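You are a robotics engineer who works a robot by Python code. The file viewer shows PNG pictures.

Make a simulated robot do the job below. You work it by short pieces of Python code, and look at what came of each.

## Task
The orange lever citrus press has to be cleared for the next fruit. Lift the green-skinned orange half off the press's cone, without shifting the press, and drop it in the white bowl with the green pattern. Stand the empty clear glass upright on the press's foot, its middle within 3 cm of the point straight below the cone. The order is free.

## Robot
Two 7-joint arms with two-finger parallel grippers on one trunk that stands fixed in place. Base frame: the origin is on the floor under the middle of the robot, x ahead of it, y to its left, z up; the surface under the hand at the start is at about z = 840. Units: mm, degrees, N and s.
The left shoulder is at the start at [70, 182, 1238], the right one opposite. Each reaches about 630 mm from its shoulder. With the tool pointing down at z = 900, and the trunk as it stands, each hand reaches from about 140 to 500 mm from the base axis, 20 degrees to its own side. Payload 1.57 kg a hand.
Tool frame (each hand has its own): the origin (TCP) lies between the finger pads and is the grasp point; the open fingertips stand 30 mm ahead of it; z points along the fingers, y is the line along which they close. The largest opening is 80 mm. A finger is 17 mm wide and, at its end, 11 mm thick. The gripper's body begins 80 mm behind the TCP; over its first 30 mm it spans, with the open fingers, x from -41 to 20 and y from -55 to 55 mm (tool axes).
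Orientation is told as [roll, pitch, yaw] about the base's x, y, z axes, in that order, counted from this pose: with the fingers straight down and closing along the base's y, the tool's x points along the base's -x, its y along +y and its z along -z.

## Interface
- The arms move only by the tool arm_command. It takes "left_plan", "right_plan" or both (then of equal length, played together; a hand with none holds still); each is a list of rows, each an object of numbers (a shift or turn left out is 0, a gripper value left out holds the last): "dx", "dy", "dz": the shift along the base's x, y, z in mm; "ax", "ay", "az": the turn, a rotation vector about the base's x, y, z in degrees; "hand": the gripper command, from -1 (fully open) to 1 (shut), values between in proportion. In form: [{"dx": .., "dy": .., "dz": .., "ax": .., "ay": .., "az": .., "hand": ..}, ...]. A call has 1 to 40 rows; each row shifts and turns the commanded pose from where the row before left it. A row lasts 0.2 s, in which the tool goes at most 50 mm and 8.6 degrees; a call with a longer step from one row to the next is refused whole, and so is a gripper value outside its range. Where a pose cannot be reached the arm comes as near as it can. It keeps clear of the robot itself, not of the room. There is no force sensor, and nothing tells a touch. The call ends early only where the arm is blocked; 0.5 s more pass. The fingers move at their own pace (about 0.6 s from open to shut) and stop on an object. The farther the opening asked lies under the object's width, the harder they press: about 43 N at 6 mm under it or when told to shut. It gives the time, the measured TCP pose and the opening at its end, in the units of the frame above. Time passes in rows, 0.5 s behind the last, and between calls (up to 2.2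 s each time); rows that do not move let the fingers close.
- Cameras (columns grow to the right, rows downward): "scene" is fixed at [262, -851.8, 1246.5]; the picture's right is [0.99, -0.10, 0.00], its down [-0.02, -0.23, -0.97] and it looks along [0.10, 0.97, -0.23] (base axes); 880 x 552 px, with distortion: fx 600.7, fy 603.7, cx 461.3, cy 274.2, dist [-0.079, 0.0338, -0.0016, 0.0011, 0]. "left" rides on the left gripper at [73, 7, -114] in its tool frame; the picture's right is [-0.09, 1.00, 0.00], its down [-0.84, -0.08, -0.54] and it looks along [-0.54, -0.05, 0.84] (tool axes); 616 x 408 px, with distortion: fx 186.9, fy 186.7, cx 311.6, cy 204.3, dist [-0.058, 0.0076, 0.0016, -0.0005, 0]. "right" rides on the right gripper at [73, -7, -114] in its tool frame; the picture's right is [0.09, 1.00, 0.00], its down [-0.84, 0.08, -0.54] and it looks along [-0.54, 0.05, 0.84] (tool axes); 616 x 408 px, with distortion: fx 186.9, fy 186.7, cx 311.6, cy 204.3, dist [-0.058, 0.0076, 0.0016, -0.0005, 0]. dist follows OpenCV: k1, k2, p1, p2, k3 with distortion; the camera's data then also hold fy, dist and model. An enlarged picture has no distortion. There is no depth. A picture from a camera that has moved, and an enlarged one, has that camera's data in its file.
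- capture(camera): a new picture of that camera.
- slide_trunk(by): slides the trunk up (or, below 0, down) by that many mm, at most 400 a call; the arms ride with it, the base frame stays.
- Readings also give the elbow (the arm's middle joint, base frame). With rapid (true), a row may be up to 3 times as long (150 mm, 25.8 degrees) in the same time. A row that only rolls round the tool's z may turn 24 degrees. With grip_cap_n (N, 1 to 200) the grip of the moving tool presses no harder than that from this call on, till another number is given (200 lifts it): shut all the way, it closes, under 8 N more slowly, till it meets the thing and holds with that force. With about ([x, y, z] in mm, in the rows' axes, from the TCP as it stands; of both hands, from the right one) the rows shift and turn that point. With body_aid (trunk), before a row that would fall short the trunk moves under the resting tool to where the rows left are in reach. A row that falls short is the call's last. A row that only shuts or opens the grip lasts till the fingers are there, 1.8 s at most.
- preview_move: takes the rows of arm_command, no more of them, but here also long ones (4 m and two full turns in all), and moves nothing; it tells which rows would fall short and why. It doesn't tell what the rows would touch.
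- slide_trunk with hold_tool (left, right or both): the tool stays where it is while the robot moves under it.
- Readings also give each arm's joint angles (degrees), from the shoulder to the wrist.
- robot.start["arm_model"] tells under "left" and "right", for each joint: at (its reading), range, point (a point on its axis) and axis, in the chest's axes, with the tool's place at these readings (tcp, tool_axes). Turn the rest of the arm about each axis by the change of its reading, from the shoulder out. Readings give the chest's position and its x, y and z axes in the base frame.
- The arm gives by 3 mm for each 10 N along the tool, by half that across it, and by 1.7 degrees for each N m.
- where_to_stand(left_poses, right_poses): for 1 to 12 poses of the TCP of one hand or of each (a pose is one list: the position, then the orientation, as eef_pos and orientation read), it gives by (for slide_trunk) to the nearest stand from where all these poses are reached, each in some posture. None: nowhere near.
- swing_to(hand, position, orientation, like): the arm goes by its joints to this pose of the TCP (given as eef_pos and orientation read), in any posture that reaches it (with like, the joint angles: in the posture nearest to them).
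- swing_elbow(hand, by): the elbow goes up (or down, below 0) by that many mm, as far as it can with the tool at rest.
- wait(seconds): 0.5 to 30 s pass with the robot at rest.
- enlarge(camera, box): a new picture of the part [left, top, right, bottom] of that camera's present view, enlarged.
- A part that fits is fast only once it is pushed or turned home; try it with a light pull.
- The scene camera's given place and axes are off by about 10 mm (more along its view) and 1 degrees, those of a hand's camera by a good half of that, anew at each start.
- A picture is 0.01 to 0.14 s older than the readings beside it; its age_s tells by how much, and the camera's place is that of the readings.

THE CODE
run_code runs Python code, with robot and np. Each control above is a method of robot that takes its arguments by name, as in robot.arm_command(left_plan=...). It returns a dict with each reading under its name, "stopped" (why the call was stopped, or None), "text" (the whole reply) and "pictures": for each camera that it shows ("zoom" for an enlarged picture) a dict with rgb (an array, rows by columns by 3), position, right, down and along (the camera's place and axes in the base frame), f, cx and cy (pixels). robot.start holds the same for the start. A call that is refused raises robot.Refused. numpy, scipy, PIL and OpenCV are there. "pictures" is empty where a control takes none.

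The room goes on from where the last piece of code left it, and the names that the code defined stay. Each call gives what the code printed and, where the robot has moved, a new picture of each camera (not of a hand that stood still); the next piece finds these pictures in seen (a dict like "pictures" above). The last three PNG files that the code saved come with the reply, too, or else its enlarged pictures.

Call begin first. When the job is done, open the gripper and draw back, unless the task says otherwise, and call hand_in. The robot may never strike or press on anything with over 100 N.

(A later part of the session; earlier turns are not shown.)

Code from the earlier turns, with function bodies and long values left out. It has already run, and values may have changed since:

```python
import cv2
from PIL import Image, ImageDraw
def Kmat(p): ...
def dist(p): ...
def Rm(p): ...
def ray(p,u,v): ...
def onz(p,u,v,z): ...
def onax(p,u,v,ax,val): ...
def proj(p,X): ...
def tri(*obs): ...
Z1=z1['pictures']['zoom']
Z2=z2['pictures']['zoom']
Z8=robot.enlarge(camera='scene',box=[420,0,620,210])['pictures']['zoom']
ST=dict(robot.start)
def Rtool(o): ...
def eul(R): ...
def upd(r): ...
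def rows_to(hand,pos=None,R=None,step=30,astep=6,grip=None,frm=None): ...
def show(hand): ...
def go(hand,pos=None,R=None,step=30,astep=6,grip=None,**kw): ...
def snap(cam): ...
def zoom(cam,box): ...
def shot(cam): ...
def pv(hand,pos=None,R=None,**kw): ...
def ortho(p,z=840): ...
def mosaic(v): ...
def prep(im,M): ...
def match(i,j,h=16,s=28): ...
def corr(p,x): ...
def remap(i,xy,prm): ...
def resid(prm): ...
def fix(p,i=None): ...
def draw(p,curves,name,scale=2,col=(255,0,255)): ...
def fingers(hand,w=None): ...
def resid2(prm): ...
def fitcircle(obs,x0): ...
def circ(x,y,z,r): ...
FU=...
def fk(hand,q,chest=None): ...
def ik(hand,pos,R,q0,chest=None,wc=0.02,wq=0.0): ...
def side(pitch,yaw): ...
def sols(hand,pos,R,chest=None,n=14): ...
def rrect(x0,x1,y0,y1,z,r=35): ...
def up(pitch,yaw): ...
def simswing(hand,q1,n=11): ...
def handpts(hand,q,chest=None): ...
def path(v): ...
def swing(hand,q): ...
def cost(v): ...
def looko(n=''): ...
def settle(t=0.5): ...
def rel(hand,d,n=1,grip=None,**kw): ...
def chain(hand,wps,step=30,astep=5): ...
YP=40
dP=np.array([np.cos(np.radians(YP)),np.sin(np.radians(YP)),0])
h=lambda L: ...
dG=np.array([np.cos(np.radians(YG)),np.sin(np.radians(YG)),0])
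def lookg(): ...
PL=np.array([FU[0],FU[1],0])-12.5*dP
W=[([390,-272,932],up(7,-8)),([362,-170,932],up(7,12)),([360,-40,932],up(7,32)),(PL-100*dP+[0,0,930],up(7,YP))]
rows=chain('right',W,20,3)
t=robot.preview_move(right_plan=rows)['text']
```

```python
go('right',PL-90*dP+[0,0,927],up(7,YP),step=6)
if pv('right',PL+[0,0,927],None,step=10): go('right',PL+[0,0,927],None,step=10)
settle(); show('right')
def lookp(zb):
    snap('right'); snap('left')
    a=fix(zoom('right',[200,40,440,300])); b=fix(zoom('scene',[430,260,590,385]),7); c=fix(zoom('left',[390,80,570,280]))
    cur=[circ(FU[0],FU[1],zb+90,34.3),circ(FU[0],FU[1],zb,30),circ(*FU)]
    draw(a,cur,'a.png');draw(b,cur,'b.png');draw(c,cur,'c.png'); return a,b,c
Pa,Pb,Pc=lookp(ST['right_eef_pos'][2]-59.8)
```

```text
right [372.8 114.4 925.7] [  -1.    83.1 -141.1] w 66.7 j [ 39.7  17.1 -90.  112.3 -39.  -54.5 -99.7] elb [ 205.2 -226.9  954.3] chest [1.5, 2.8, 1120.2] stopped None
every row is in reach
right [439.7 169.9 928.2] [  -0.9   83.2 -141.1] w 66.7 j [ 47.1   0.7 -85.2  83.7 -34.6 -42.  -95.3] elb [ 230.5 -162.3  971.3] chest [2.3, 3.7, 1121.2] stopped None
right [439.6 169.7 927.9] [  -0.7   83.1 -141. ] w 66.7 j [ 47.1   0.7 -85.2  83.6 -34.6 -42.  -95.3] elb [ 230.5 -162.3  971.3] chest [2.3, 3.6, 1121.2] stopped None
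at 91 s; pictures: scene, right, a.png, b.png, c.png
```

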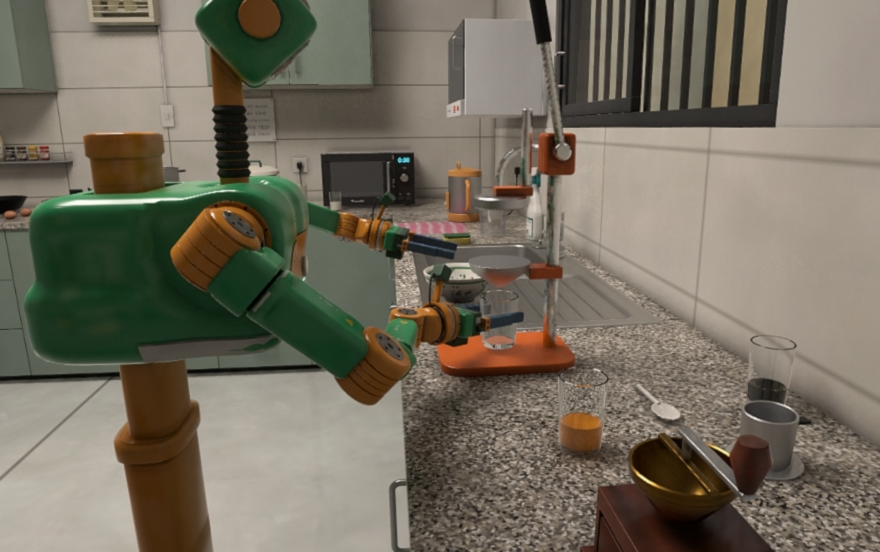

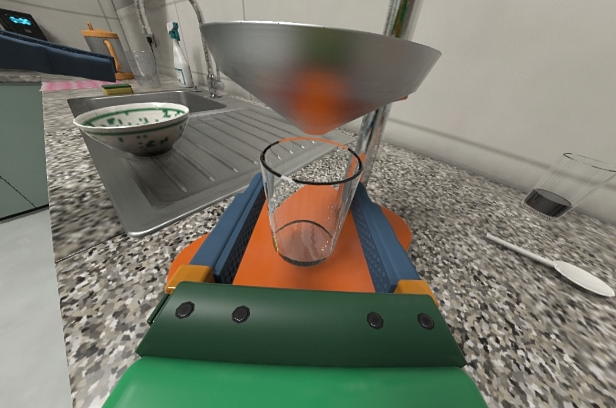

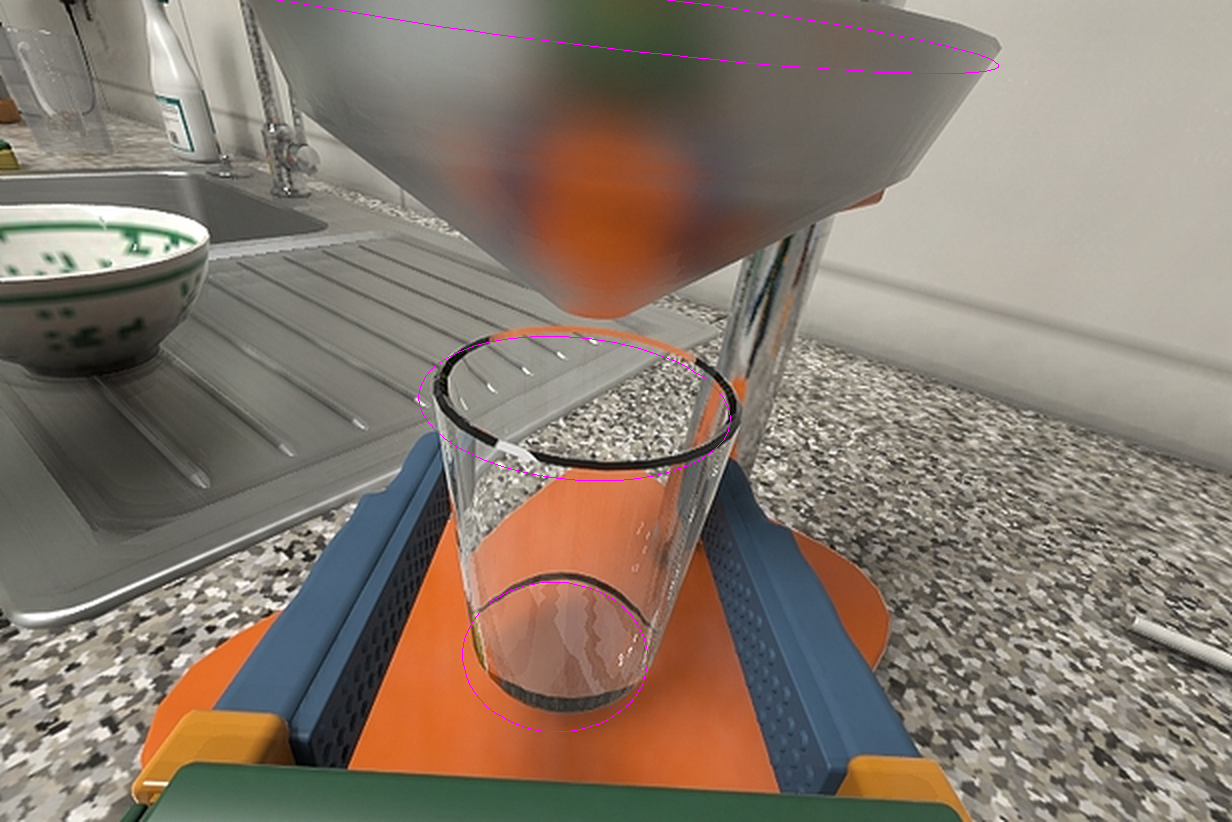

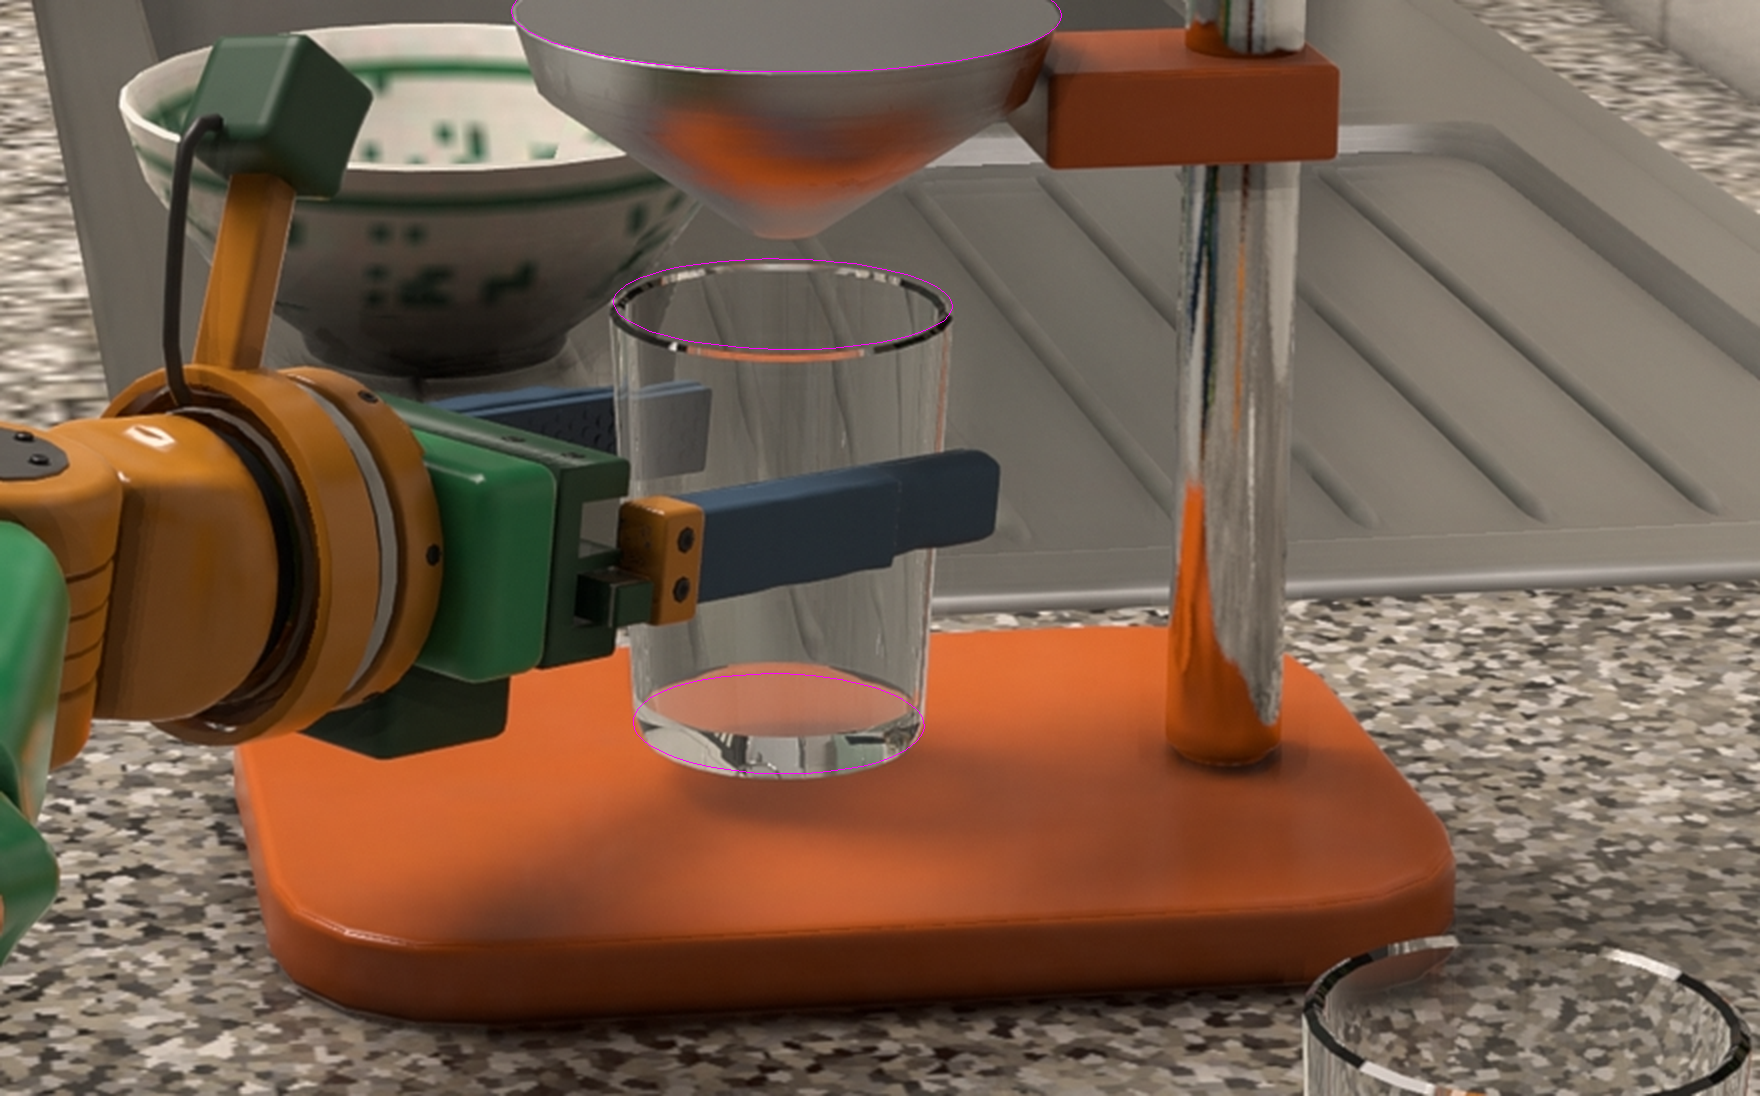

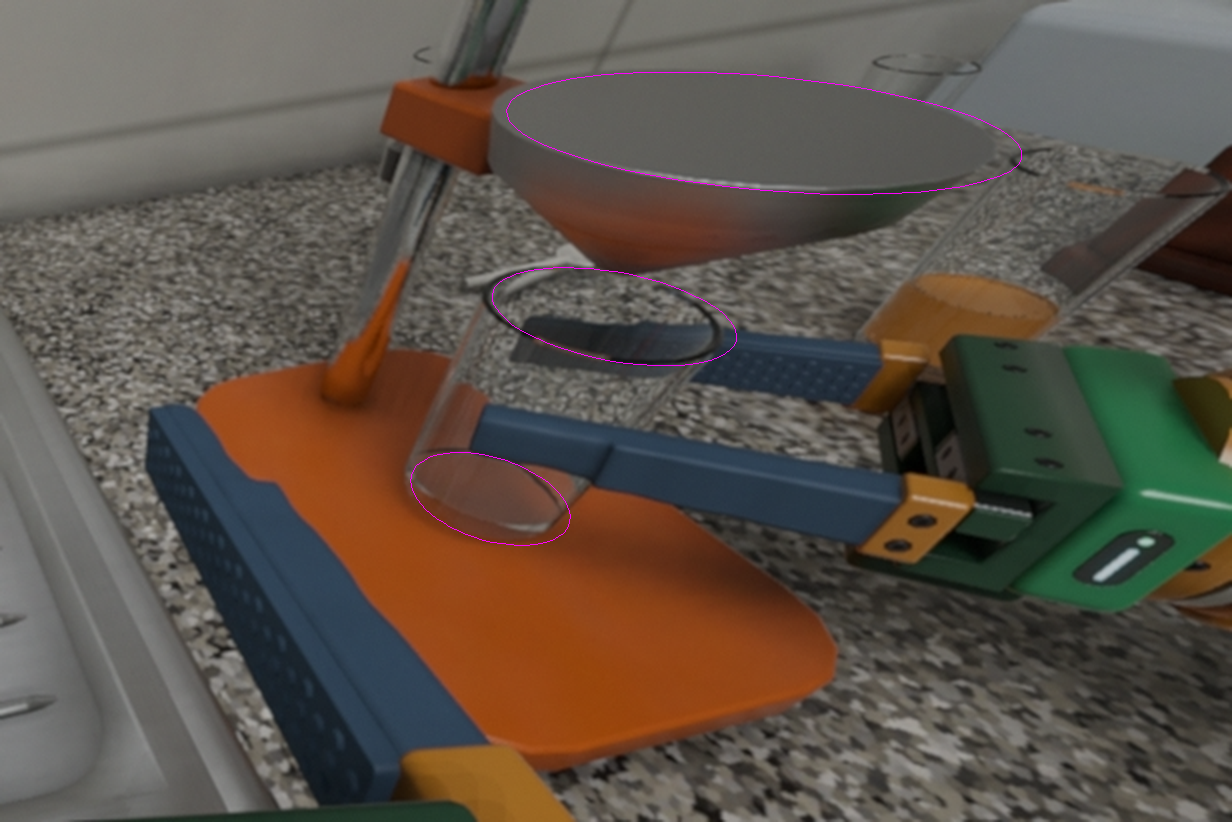

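```python
def gz(): return zoom('scene',[455,280,545,360])
def shift(A,B,box):
    x0,y0,x1,y1=box; a=cv2.cvtColor(A['rgb'],cv2.COLOR_RGB2GRAY).astype(np.float32); b=cv2.cvtColor(B['rgb'],cv2.COLOR_RGB2GRAY).astype(np.float32)
    res=cv2.matchTemplate(b,a[y0:y1,x0:x1],cv2.TM_CCOEFF_NORMED); _,m,_,(x,y)=cv2.minMaxLoc(res); return x-x0,y-y0,round(m,2)
snap('scene'); A=gz(); 
uv=proj(fix(A,7),[[FU[0]+31,FU[1],958],[FU[0]+33,FU[1]-20,926]]); print(uv, A['f']/1080)
rb=[int(uv[0,0]-25),int(uv[0,1]-12),int(uv[0,0]+25),int(uv[0,1]+25)]; fb=[int(uv[1,0]+15),int(uv[1,1]-35),int(uv[1,0]+60),int(uv[1,1]+20)]
ims=[A['rgb']]
for dz in (-6,-2.5,-2):
    rel('right',[0,0,dz],3); settle(); snap('scene'); B=gz(); print('rim',shift(A,B,rb),'finger',shift(A,B,fb)); ims.append(B['rgb'])
Image.fromarray(np.vstack([np.hstack(ims[:2]),np.hstack(ims[2:])])).save('a.png')
```

```text
[[551.1  96.5]
 [572.7 236.7]] 3.8134259259259258
right [440.1 170.4 922.1] [  -0.8   83.2 -141. ] w 66.7 j [ 46.2   0.5 -85.2  82.2 -36.4 -41.  -94. ] elb [ 228.3 -161.9  967.4] chest [2.2, 3.5, 1121.2] stopped None
rim (1, 22, 0.96) finger (0, 22, 0.99)
right [440.3 170.3 918.1] [  -0.8   83.2 -141.1] w 66.7 j [ 45.9   0.3 -85.2  81.5 -37.1 -40.6 -93.5] elb [ 228.6 -158.7  969.7] chest [2.2, 3.6, 1121.2] stopped None
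rim (1, 29, 0.94) finger (1, 30, 0.99)
right [438.5 170.8 917.7] [  -0.5   83.2 -140.7] w 66.7 j [ 45.6   0.3 -85.2  81.3 -37.7 -40.5 -93.2] elb [ 226.9 -164.4  971.6] chest [0.7, 2.6, 1119.6] stopped None
rim (-2, 36, 0.95) finger (-2, 36, 0.97)
at 95 s; pictures: scene, right, a.png
```

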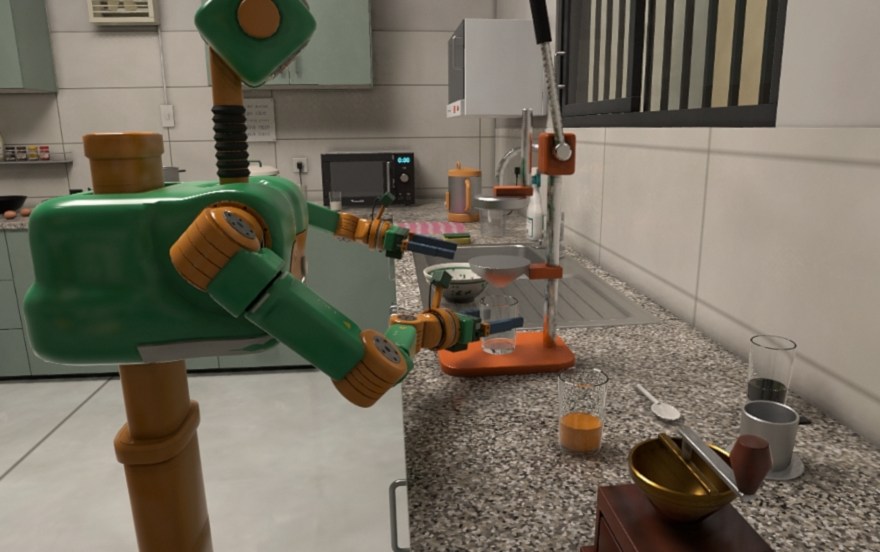

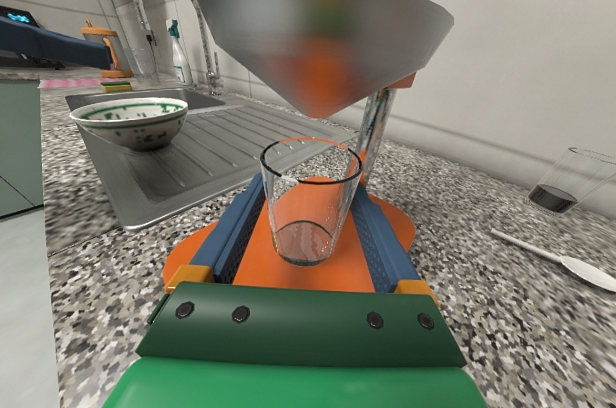

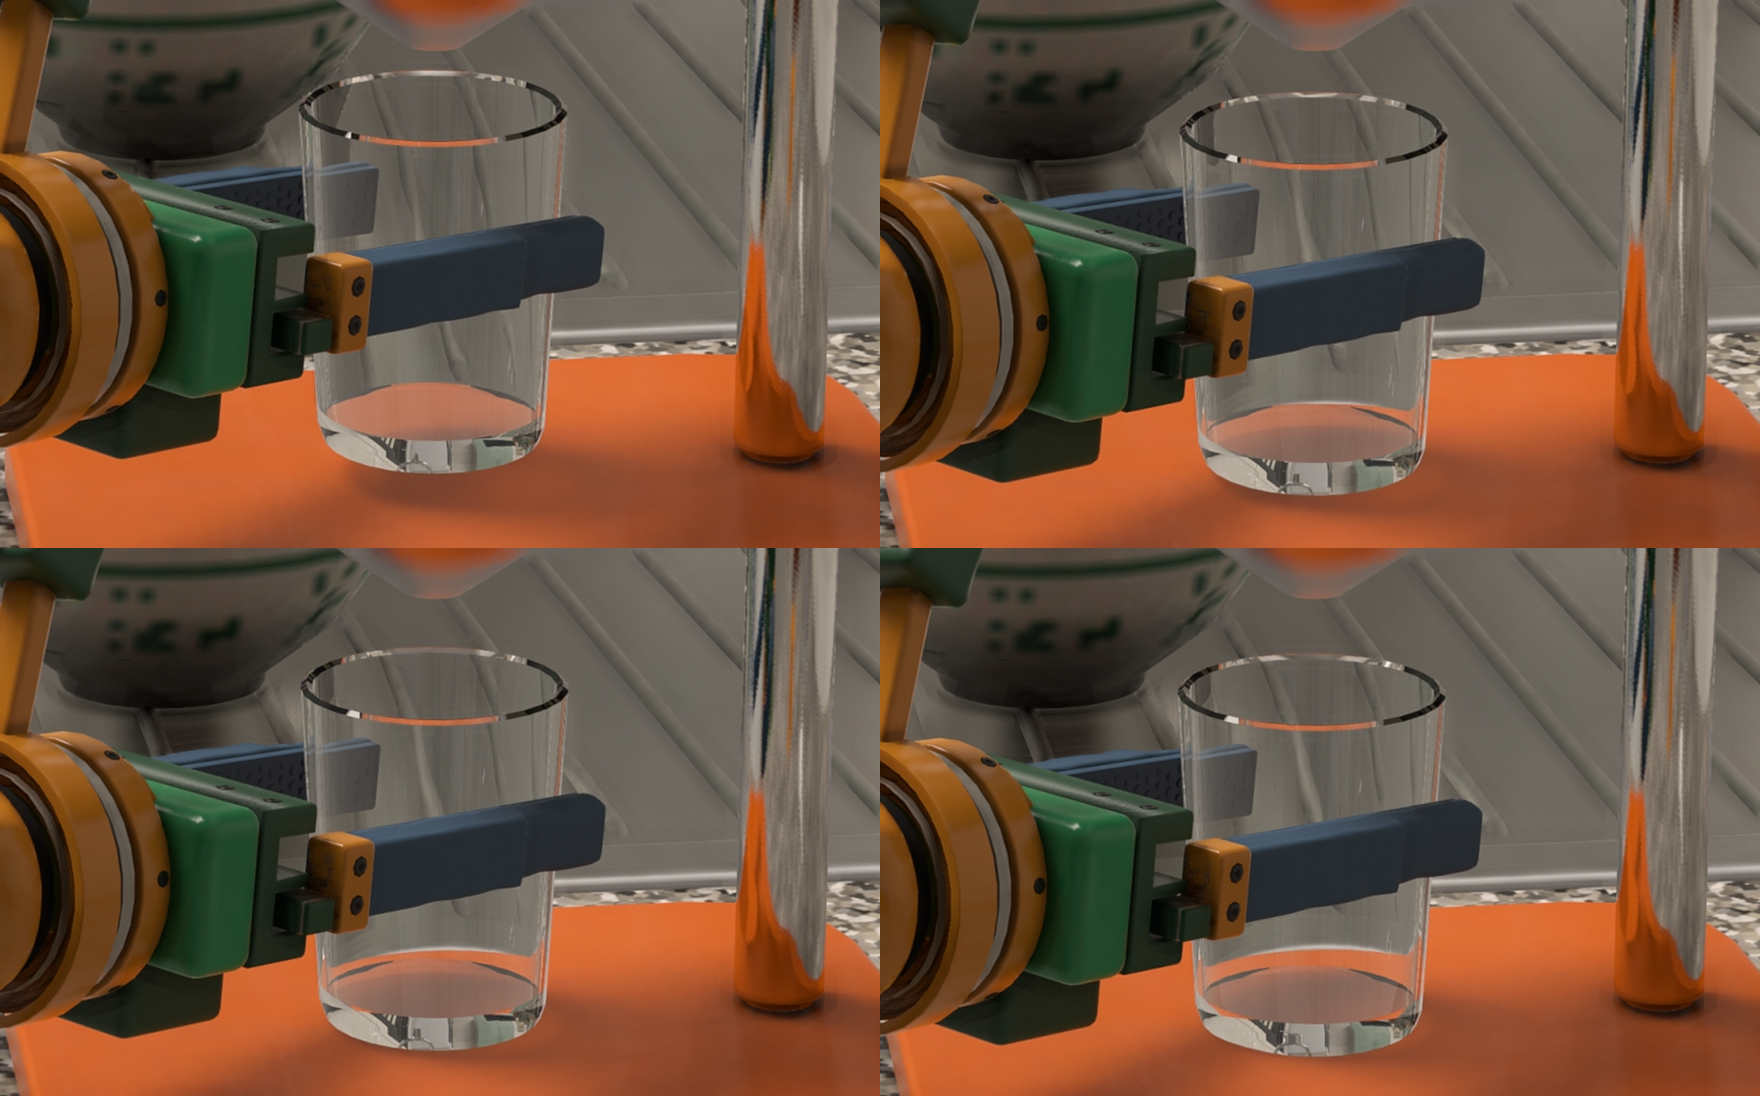

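```python
last=36
for k in range(3):
    rel('right',[0,0,-1.5],2); settle(); snap('scene'); B=gz(); s_=shift(A,B,rb); print('rim',s_,'finger',shift(A,B,fb))
    if s_[1]-last<=2: break
    last=s_[1]
Image.fromarray(B['rgb']).save('a.png')
```

```text
right [438.6 171.1 917.5] [  -0.5   83.2 -140.8] w 66.7 j [ 45.5   0.1 -85.2  80.9 -38.  -40.3 -92.9] elb [ 226.3 -159.8  968.1] chest [0.4, 2.3, 1119.6] stopped None
rim (-2, 36, 0.95) finger (-2, 36, 0.97)
at 96 s; pictures: scene, a.png
```

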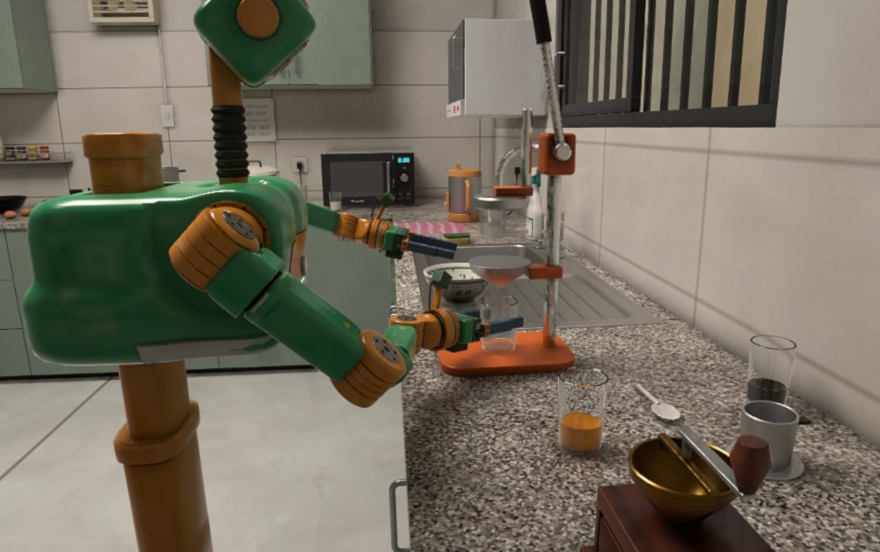

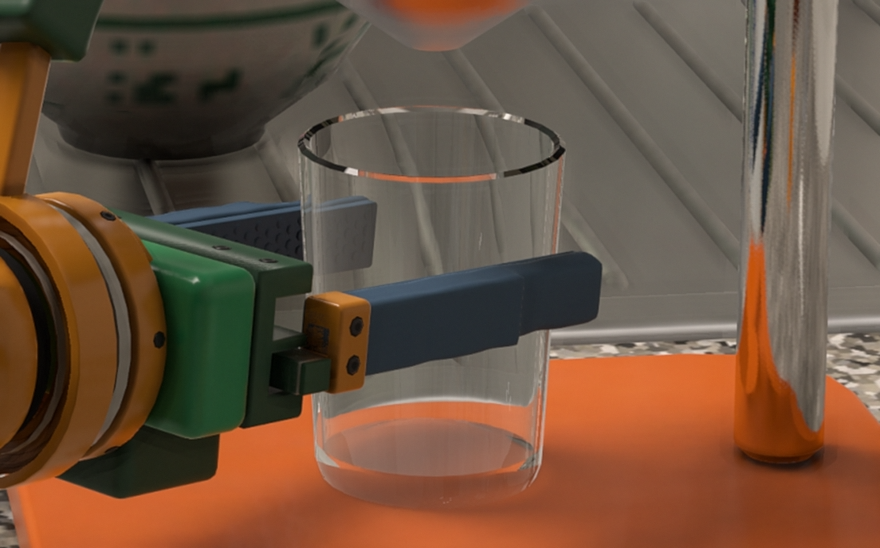

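```python
upd(robot.arm_command(right_plan=[dict(hand=-1)]+[{'dz':0}]*3)); settle(); show('right')
snap('right'); a=zoom('right',[200,110,440,300])
if ST['right_width']>78:
    rel('right',-70*dP+[0,0,4],8)
    rel('right',-50*dP+[0,0,15],4); settle(); show('right')
Pa,Pb,Pc=lookp(857)
```

```text
right [438.9 171.  914.7] [  -3.4   83.  -143.6] w 79.7 j [ 45.4   0.  -85.2  80.7 -37.7 -40.1 -92.8] elb [ 225.8 -161.1  967.9] chest [1.0, 2.9, 1119.6] stopped None
right [385.2 124.6 920.1] [  -3.4   83.  -143.6] w 79.7 j [ 40.   13.7 -88.5 105.9 -38.5 -51.3 -98.5] elb [ 212.1 -213.6  952.6] chest [0.7, 2.5, 1119.6] stopped None
right [346.6  92.7 935.7] [  -3.2   82.9 -143.5] w 79.7 j [  38.3   22.4  -92.6  122.6  -40.3  -59.7 -101.5] elb [ 200.3 -245.2  954.7] chest [0.8, 0.8, 1120.3] stopped None
right [346.5  92.7 935.9] [  -3.4   82.9 -143.5] w 79.7 j [  38.2   22.4  -92.6  122.6  -40.4  -59.7 -101.5] elb [ 199.7 -246.   953.3] chest [0.8, 0.8, 1120.3] stopped None
at 102 s; pictures: scene, right, a.png, b.png, c.png
```

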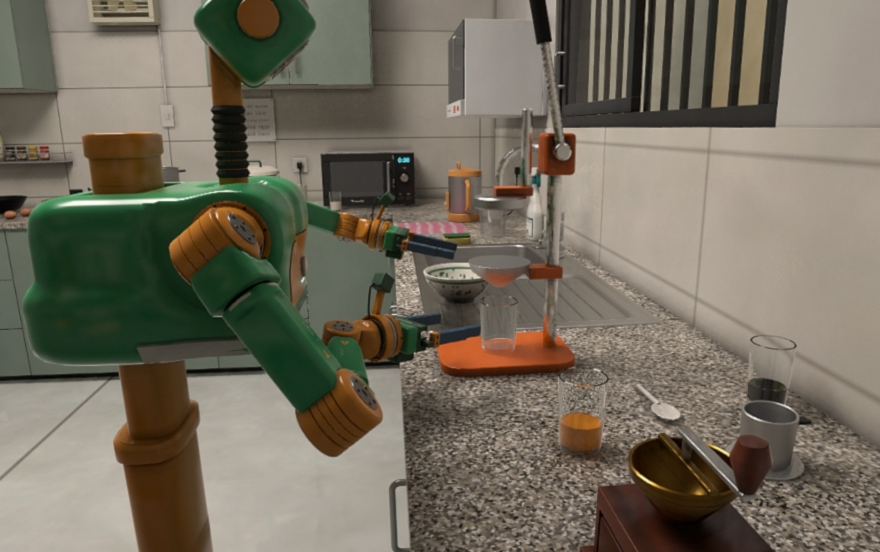

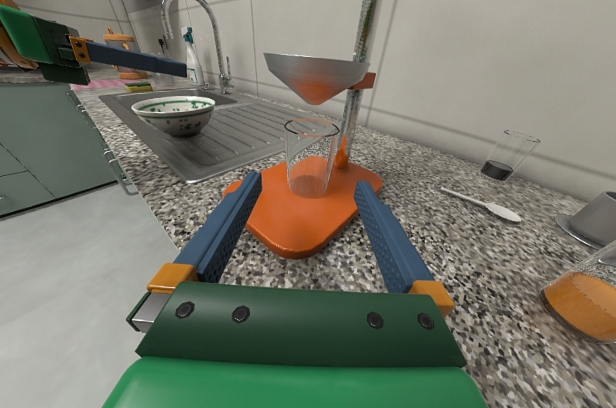

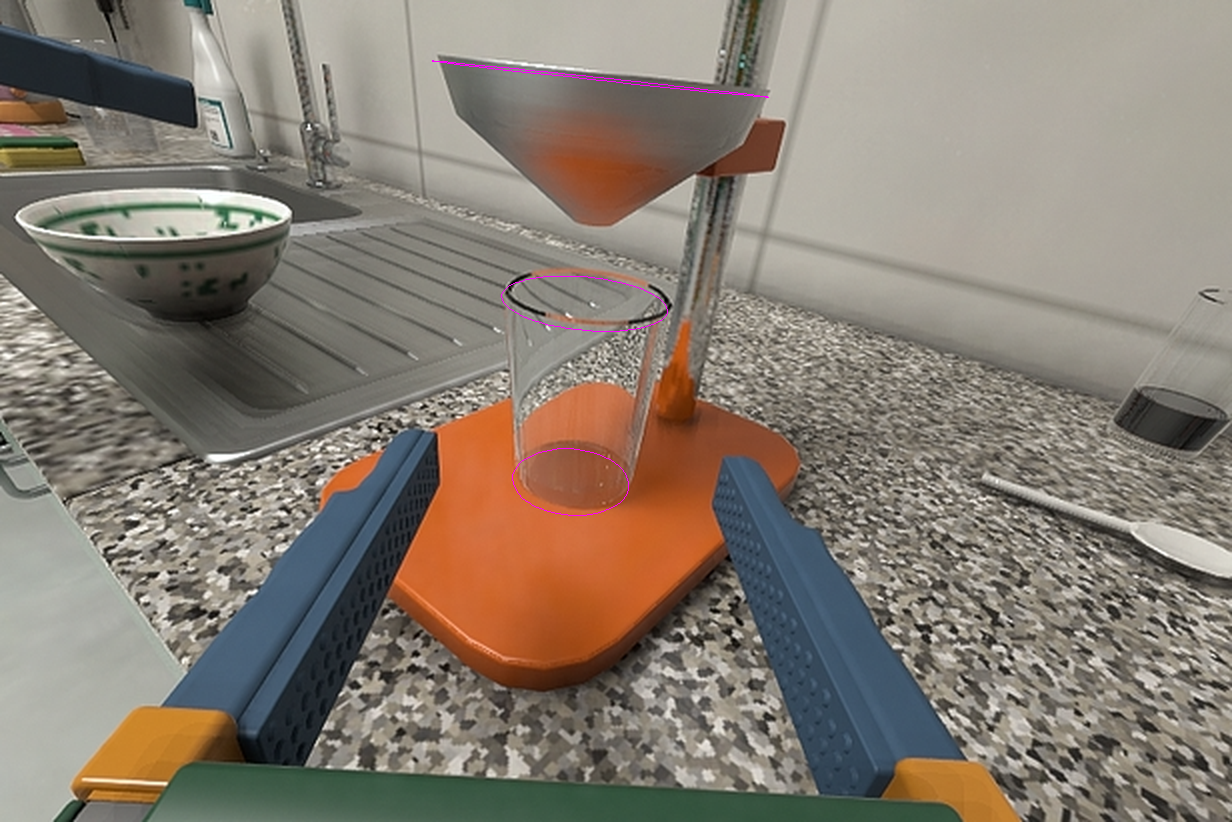

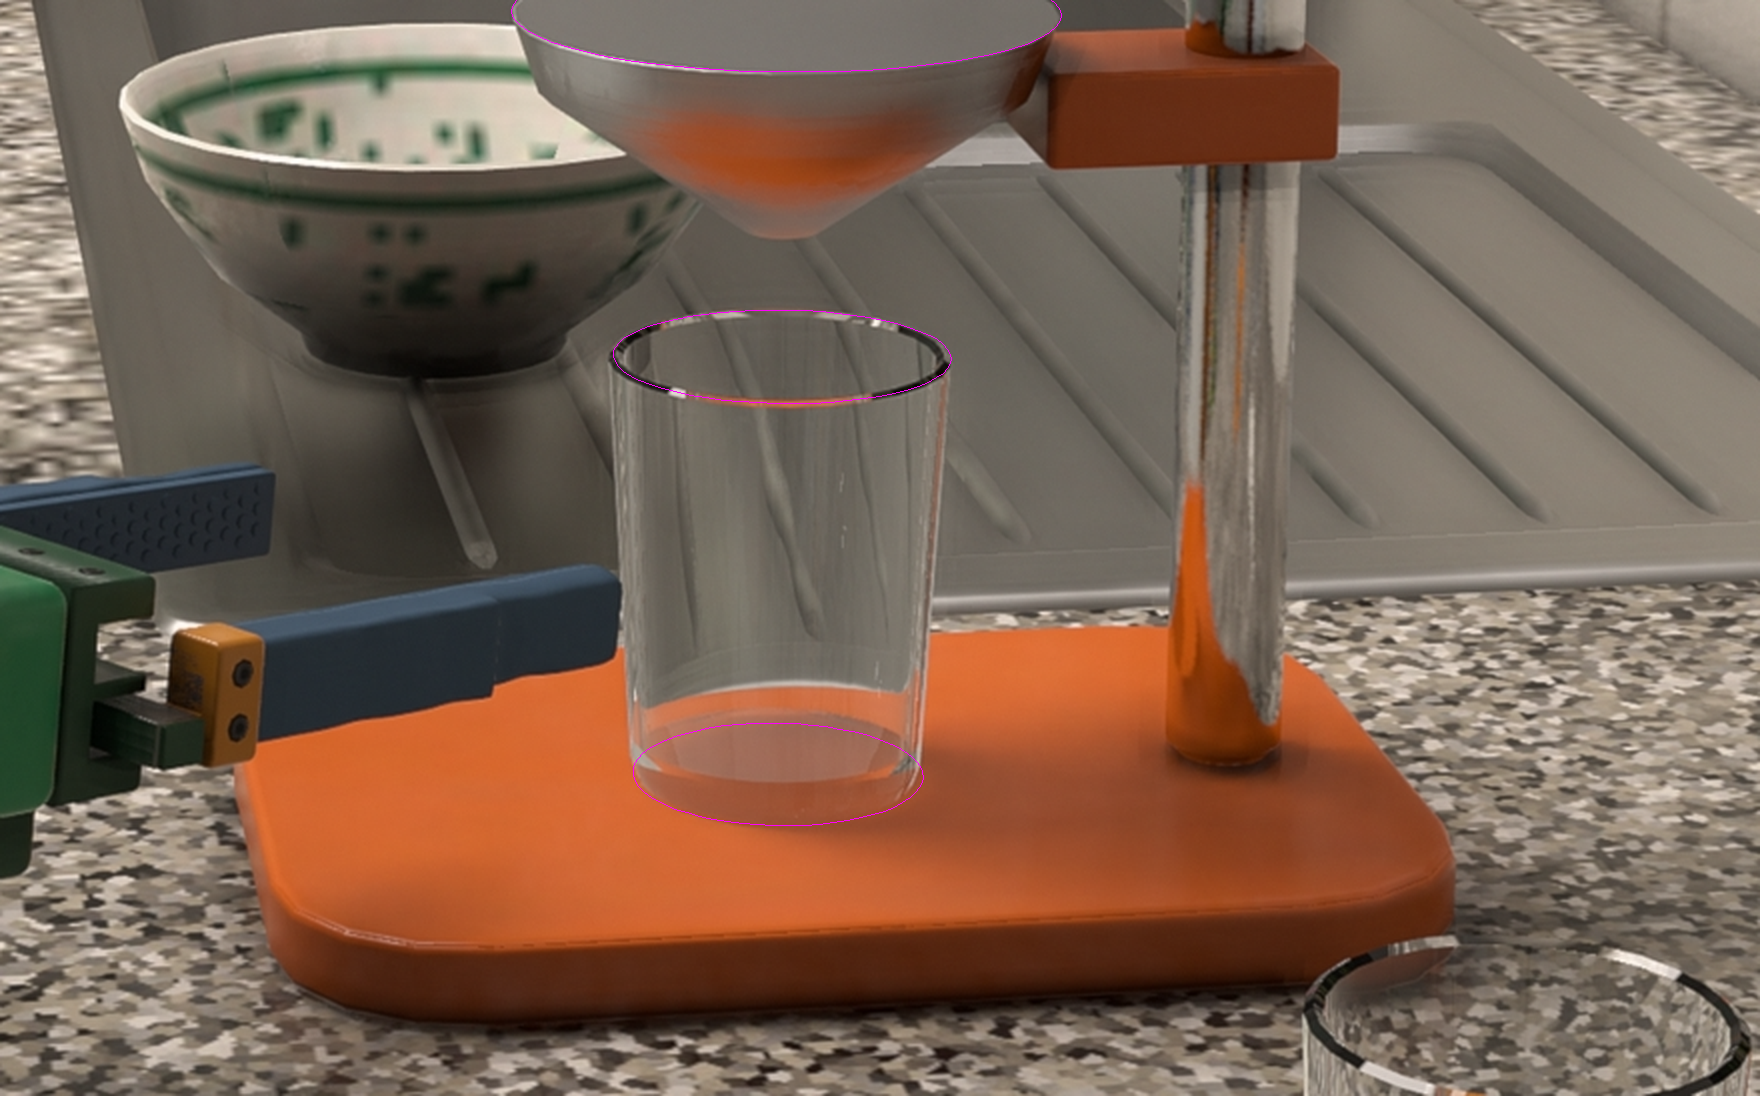

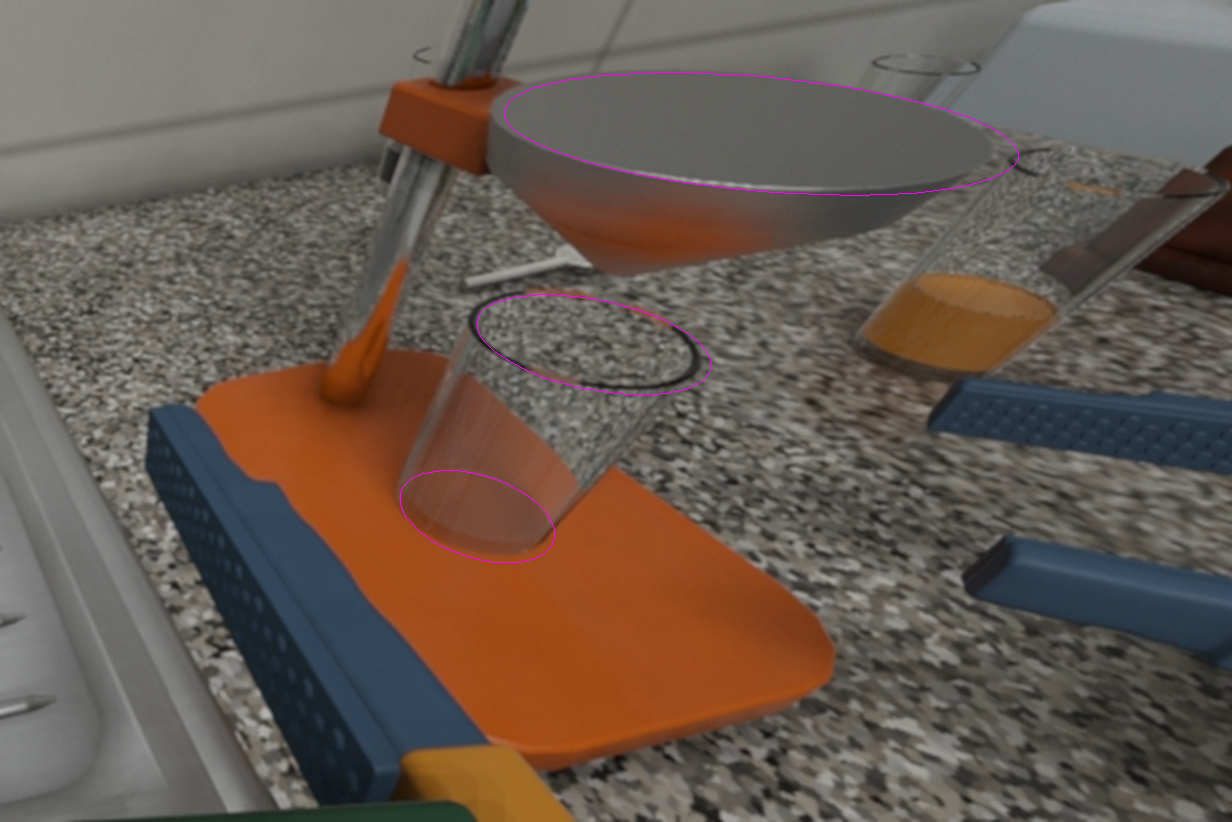

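```python
if pv('right',[335,-50,940],up(7,30),step=20): go('right',[335,-50,940],up(7,30),step=20)
if pv('left',[370,450,1020],up(20,5),step=15): go('left',[370,450,1020],up(20,5),step=15)
settle(4); show('left'); show('right')
snap('scene'); E1=zoom('scene',[400,120,660,400]); E2=zoom('scene',[480,320,820,552]); E8=zoom('scene',[420,0,620,210])
for nm,box in dict(head=(450,20,535,115),disc=(325,125,450,180),funnelarm=(400,275,505,315),footR=(470,420,535,480),footL=(250,420,310,505),bowl=(228,295,310,360)).items(): print(nm,shift(Z1,E1,box))
for nm,box in dict(juice=(215,100,338,225),spoon=(390,140,510,240),mill=(380,270,720,500),darkglass=(655,30,780,185)).items(): print(nm,shift(Z2,E2,box))
print('lever',shift(Z8,E8,(465,10,540,200)))
Ea=fix(zoom('scene',[430,260,590,385]),7)
print('glass rim mid',onz(Ea,779.5/2,358/2,947)[:2],'cone',FU[:2])
snap('left'); El=zoom('left',[100,130,520,340])
Image.fromarray(Ea['rgb']).save('a.png');Image.fromarray(El['rgb']).save('b.png')
```

```text
every row is in reach
right [335.8 -49.9 939.3] [   2.4   82.9 -147.2] w 79.7 j [ 30.4  57.4 -91.3 142.  -55.4 -57.2 -88.8] elb [ 138.6 -355.4 1002. ] chest [1.2, 2.0, 1120.3] stopped None
every row is in reach
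left [ 369.   450.8 1020.7] [   0.7   69.7 -174.5] w 80.1 j [  63.   120.8  -83.8  112.2   17.3    3.8 -102.1] elb [  -9.2  383.2 1164.9] chest [1.2, 1.7, 1120.3] stopped None
left [ 368.8  450.4 1020.2] [   0.5   70.  -174.7] w 80.1 j [  63.8  120.8  -84.5  112.4   17.2    3.8 -102.4] elb [ -11.5  381.  1164.3] chest [1.2, 1.8, 1120.3] stopped None
right [335.8 -50.  939.3] [   2.4   82.8 -147.3] w 79.7 j [ 30.4  57.3 -91.3 142.  -55.4 -57.3 -88.9] elb [ 138.6 -355.4 1002. ] chest [1.2, 1.8, 1120.3] stopped None
head (0, 0, 0.99)
disc (0, 0, 0.99)
funnelarm (0, 0, 0.84)
footR (0, 0, 1.0)
footL (570, -342, 0.74)
bowl (0, 0, 1.0)
juice (0, 0, 0.98)
spoon (0, 0, 1.0)
mill (0, 0, 0.98)
darkglass (0, 0, 1.0)
lever (0, 0, 0.99)
glass rim mid [448.8 176.9] cone [449.7 179.2]
at 109 s; pictures: scene, right, left, a.png, b.png
```

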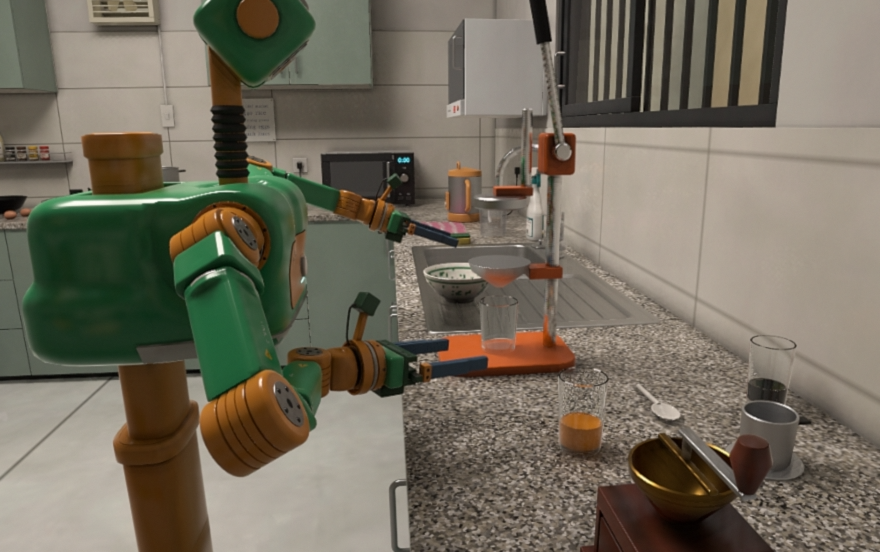

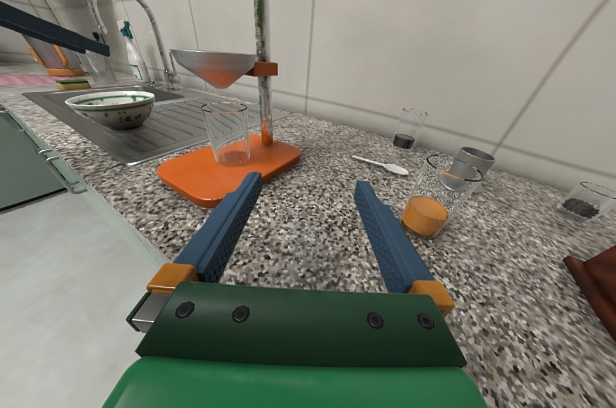

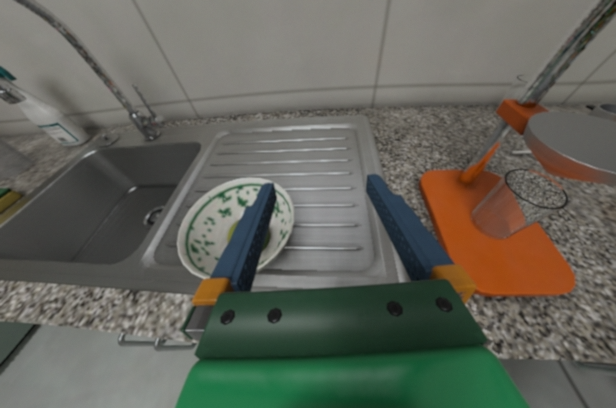

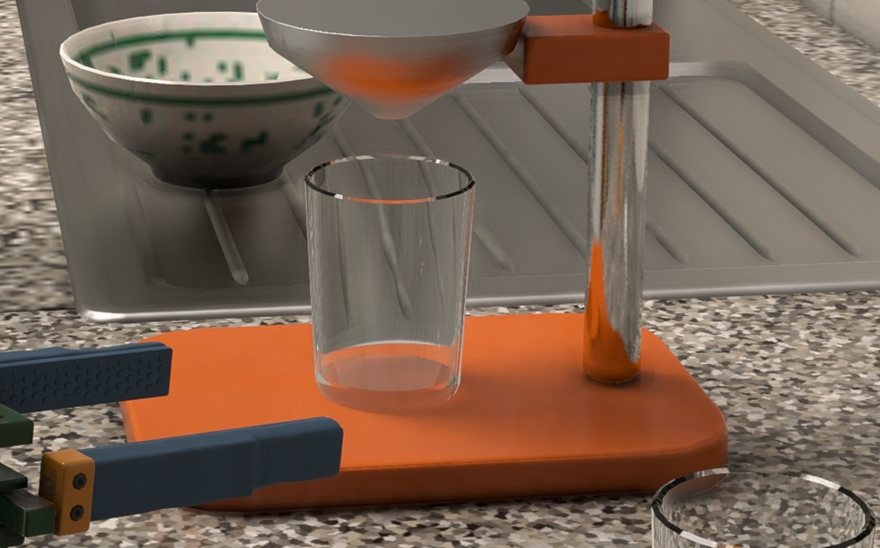

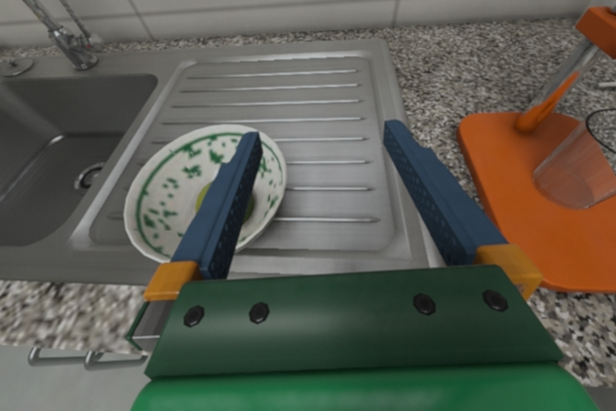

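Request:
hand_in()

```text
Handed in.
```

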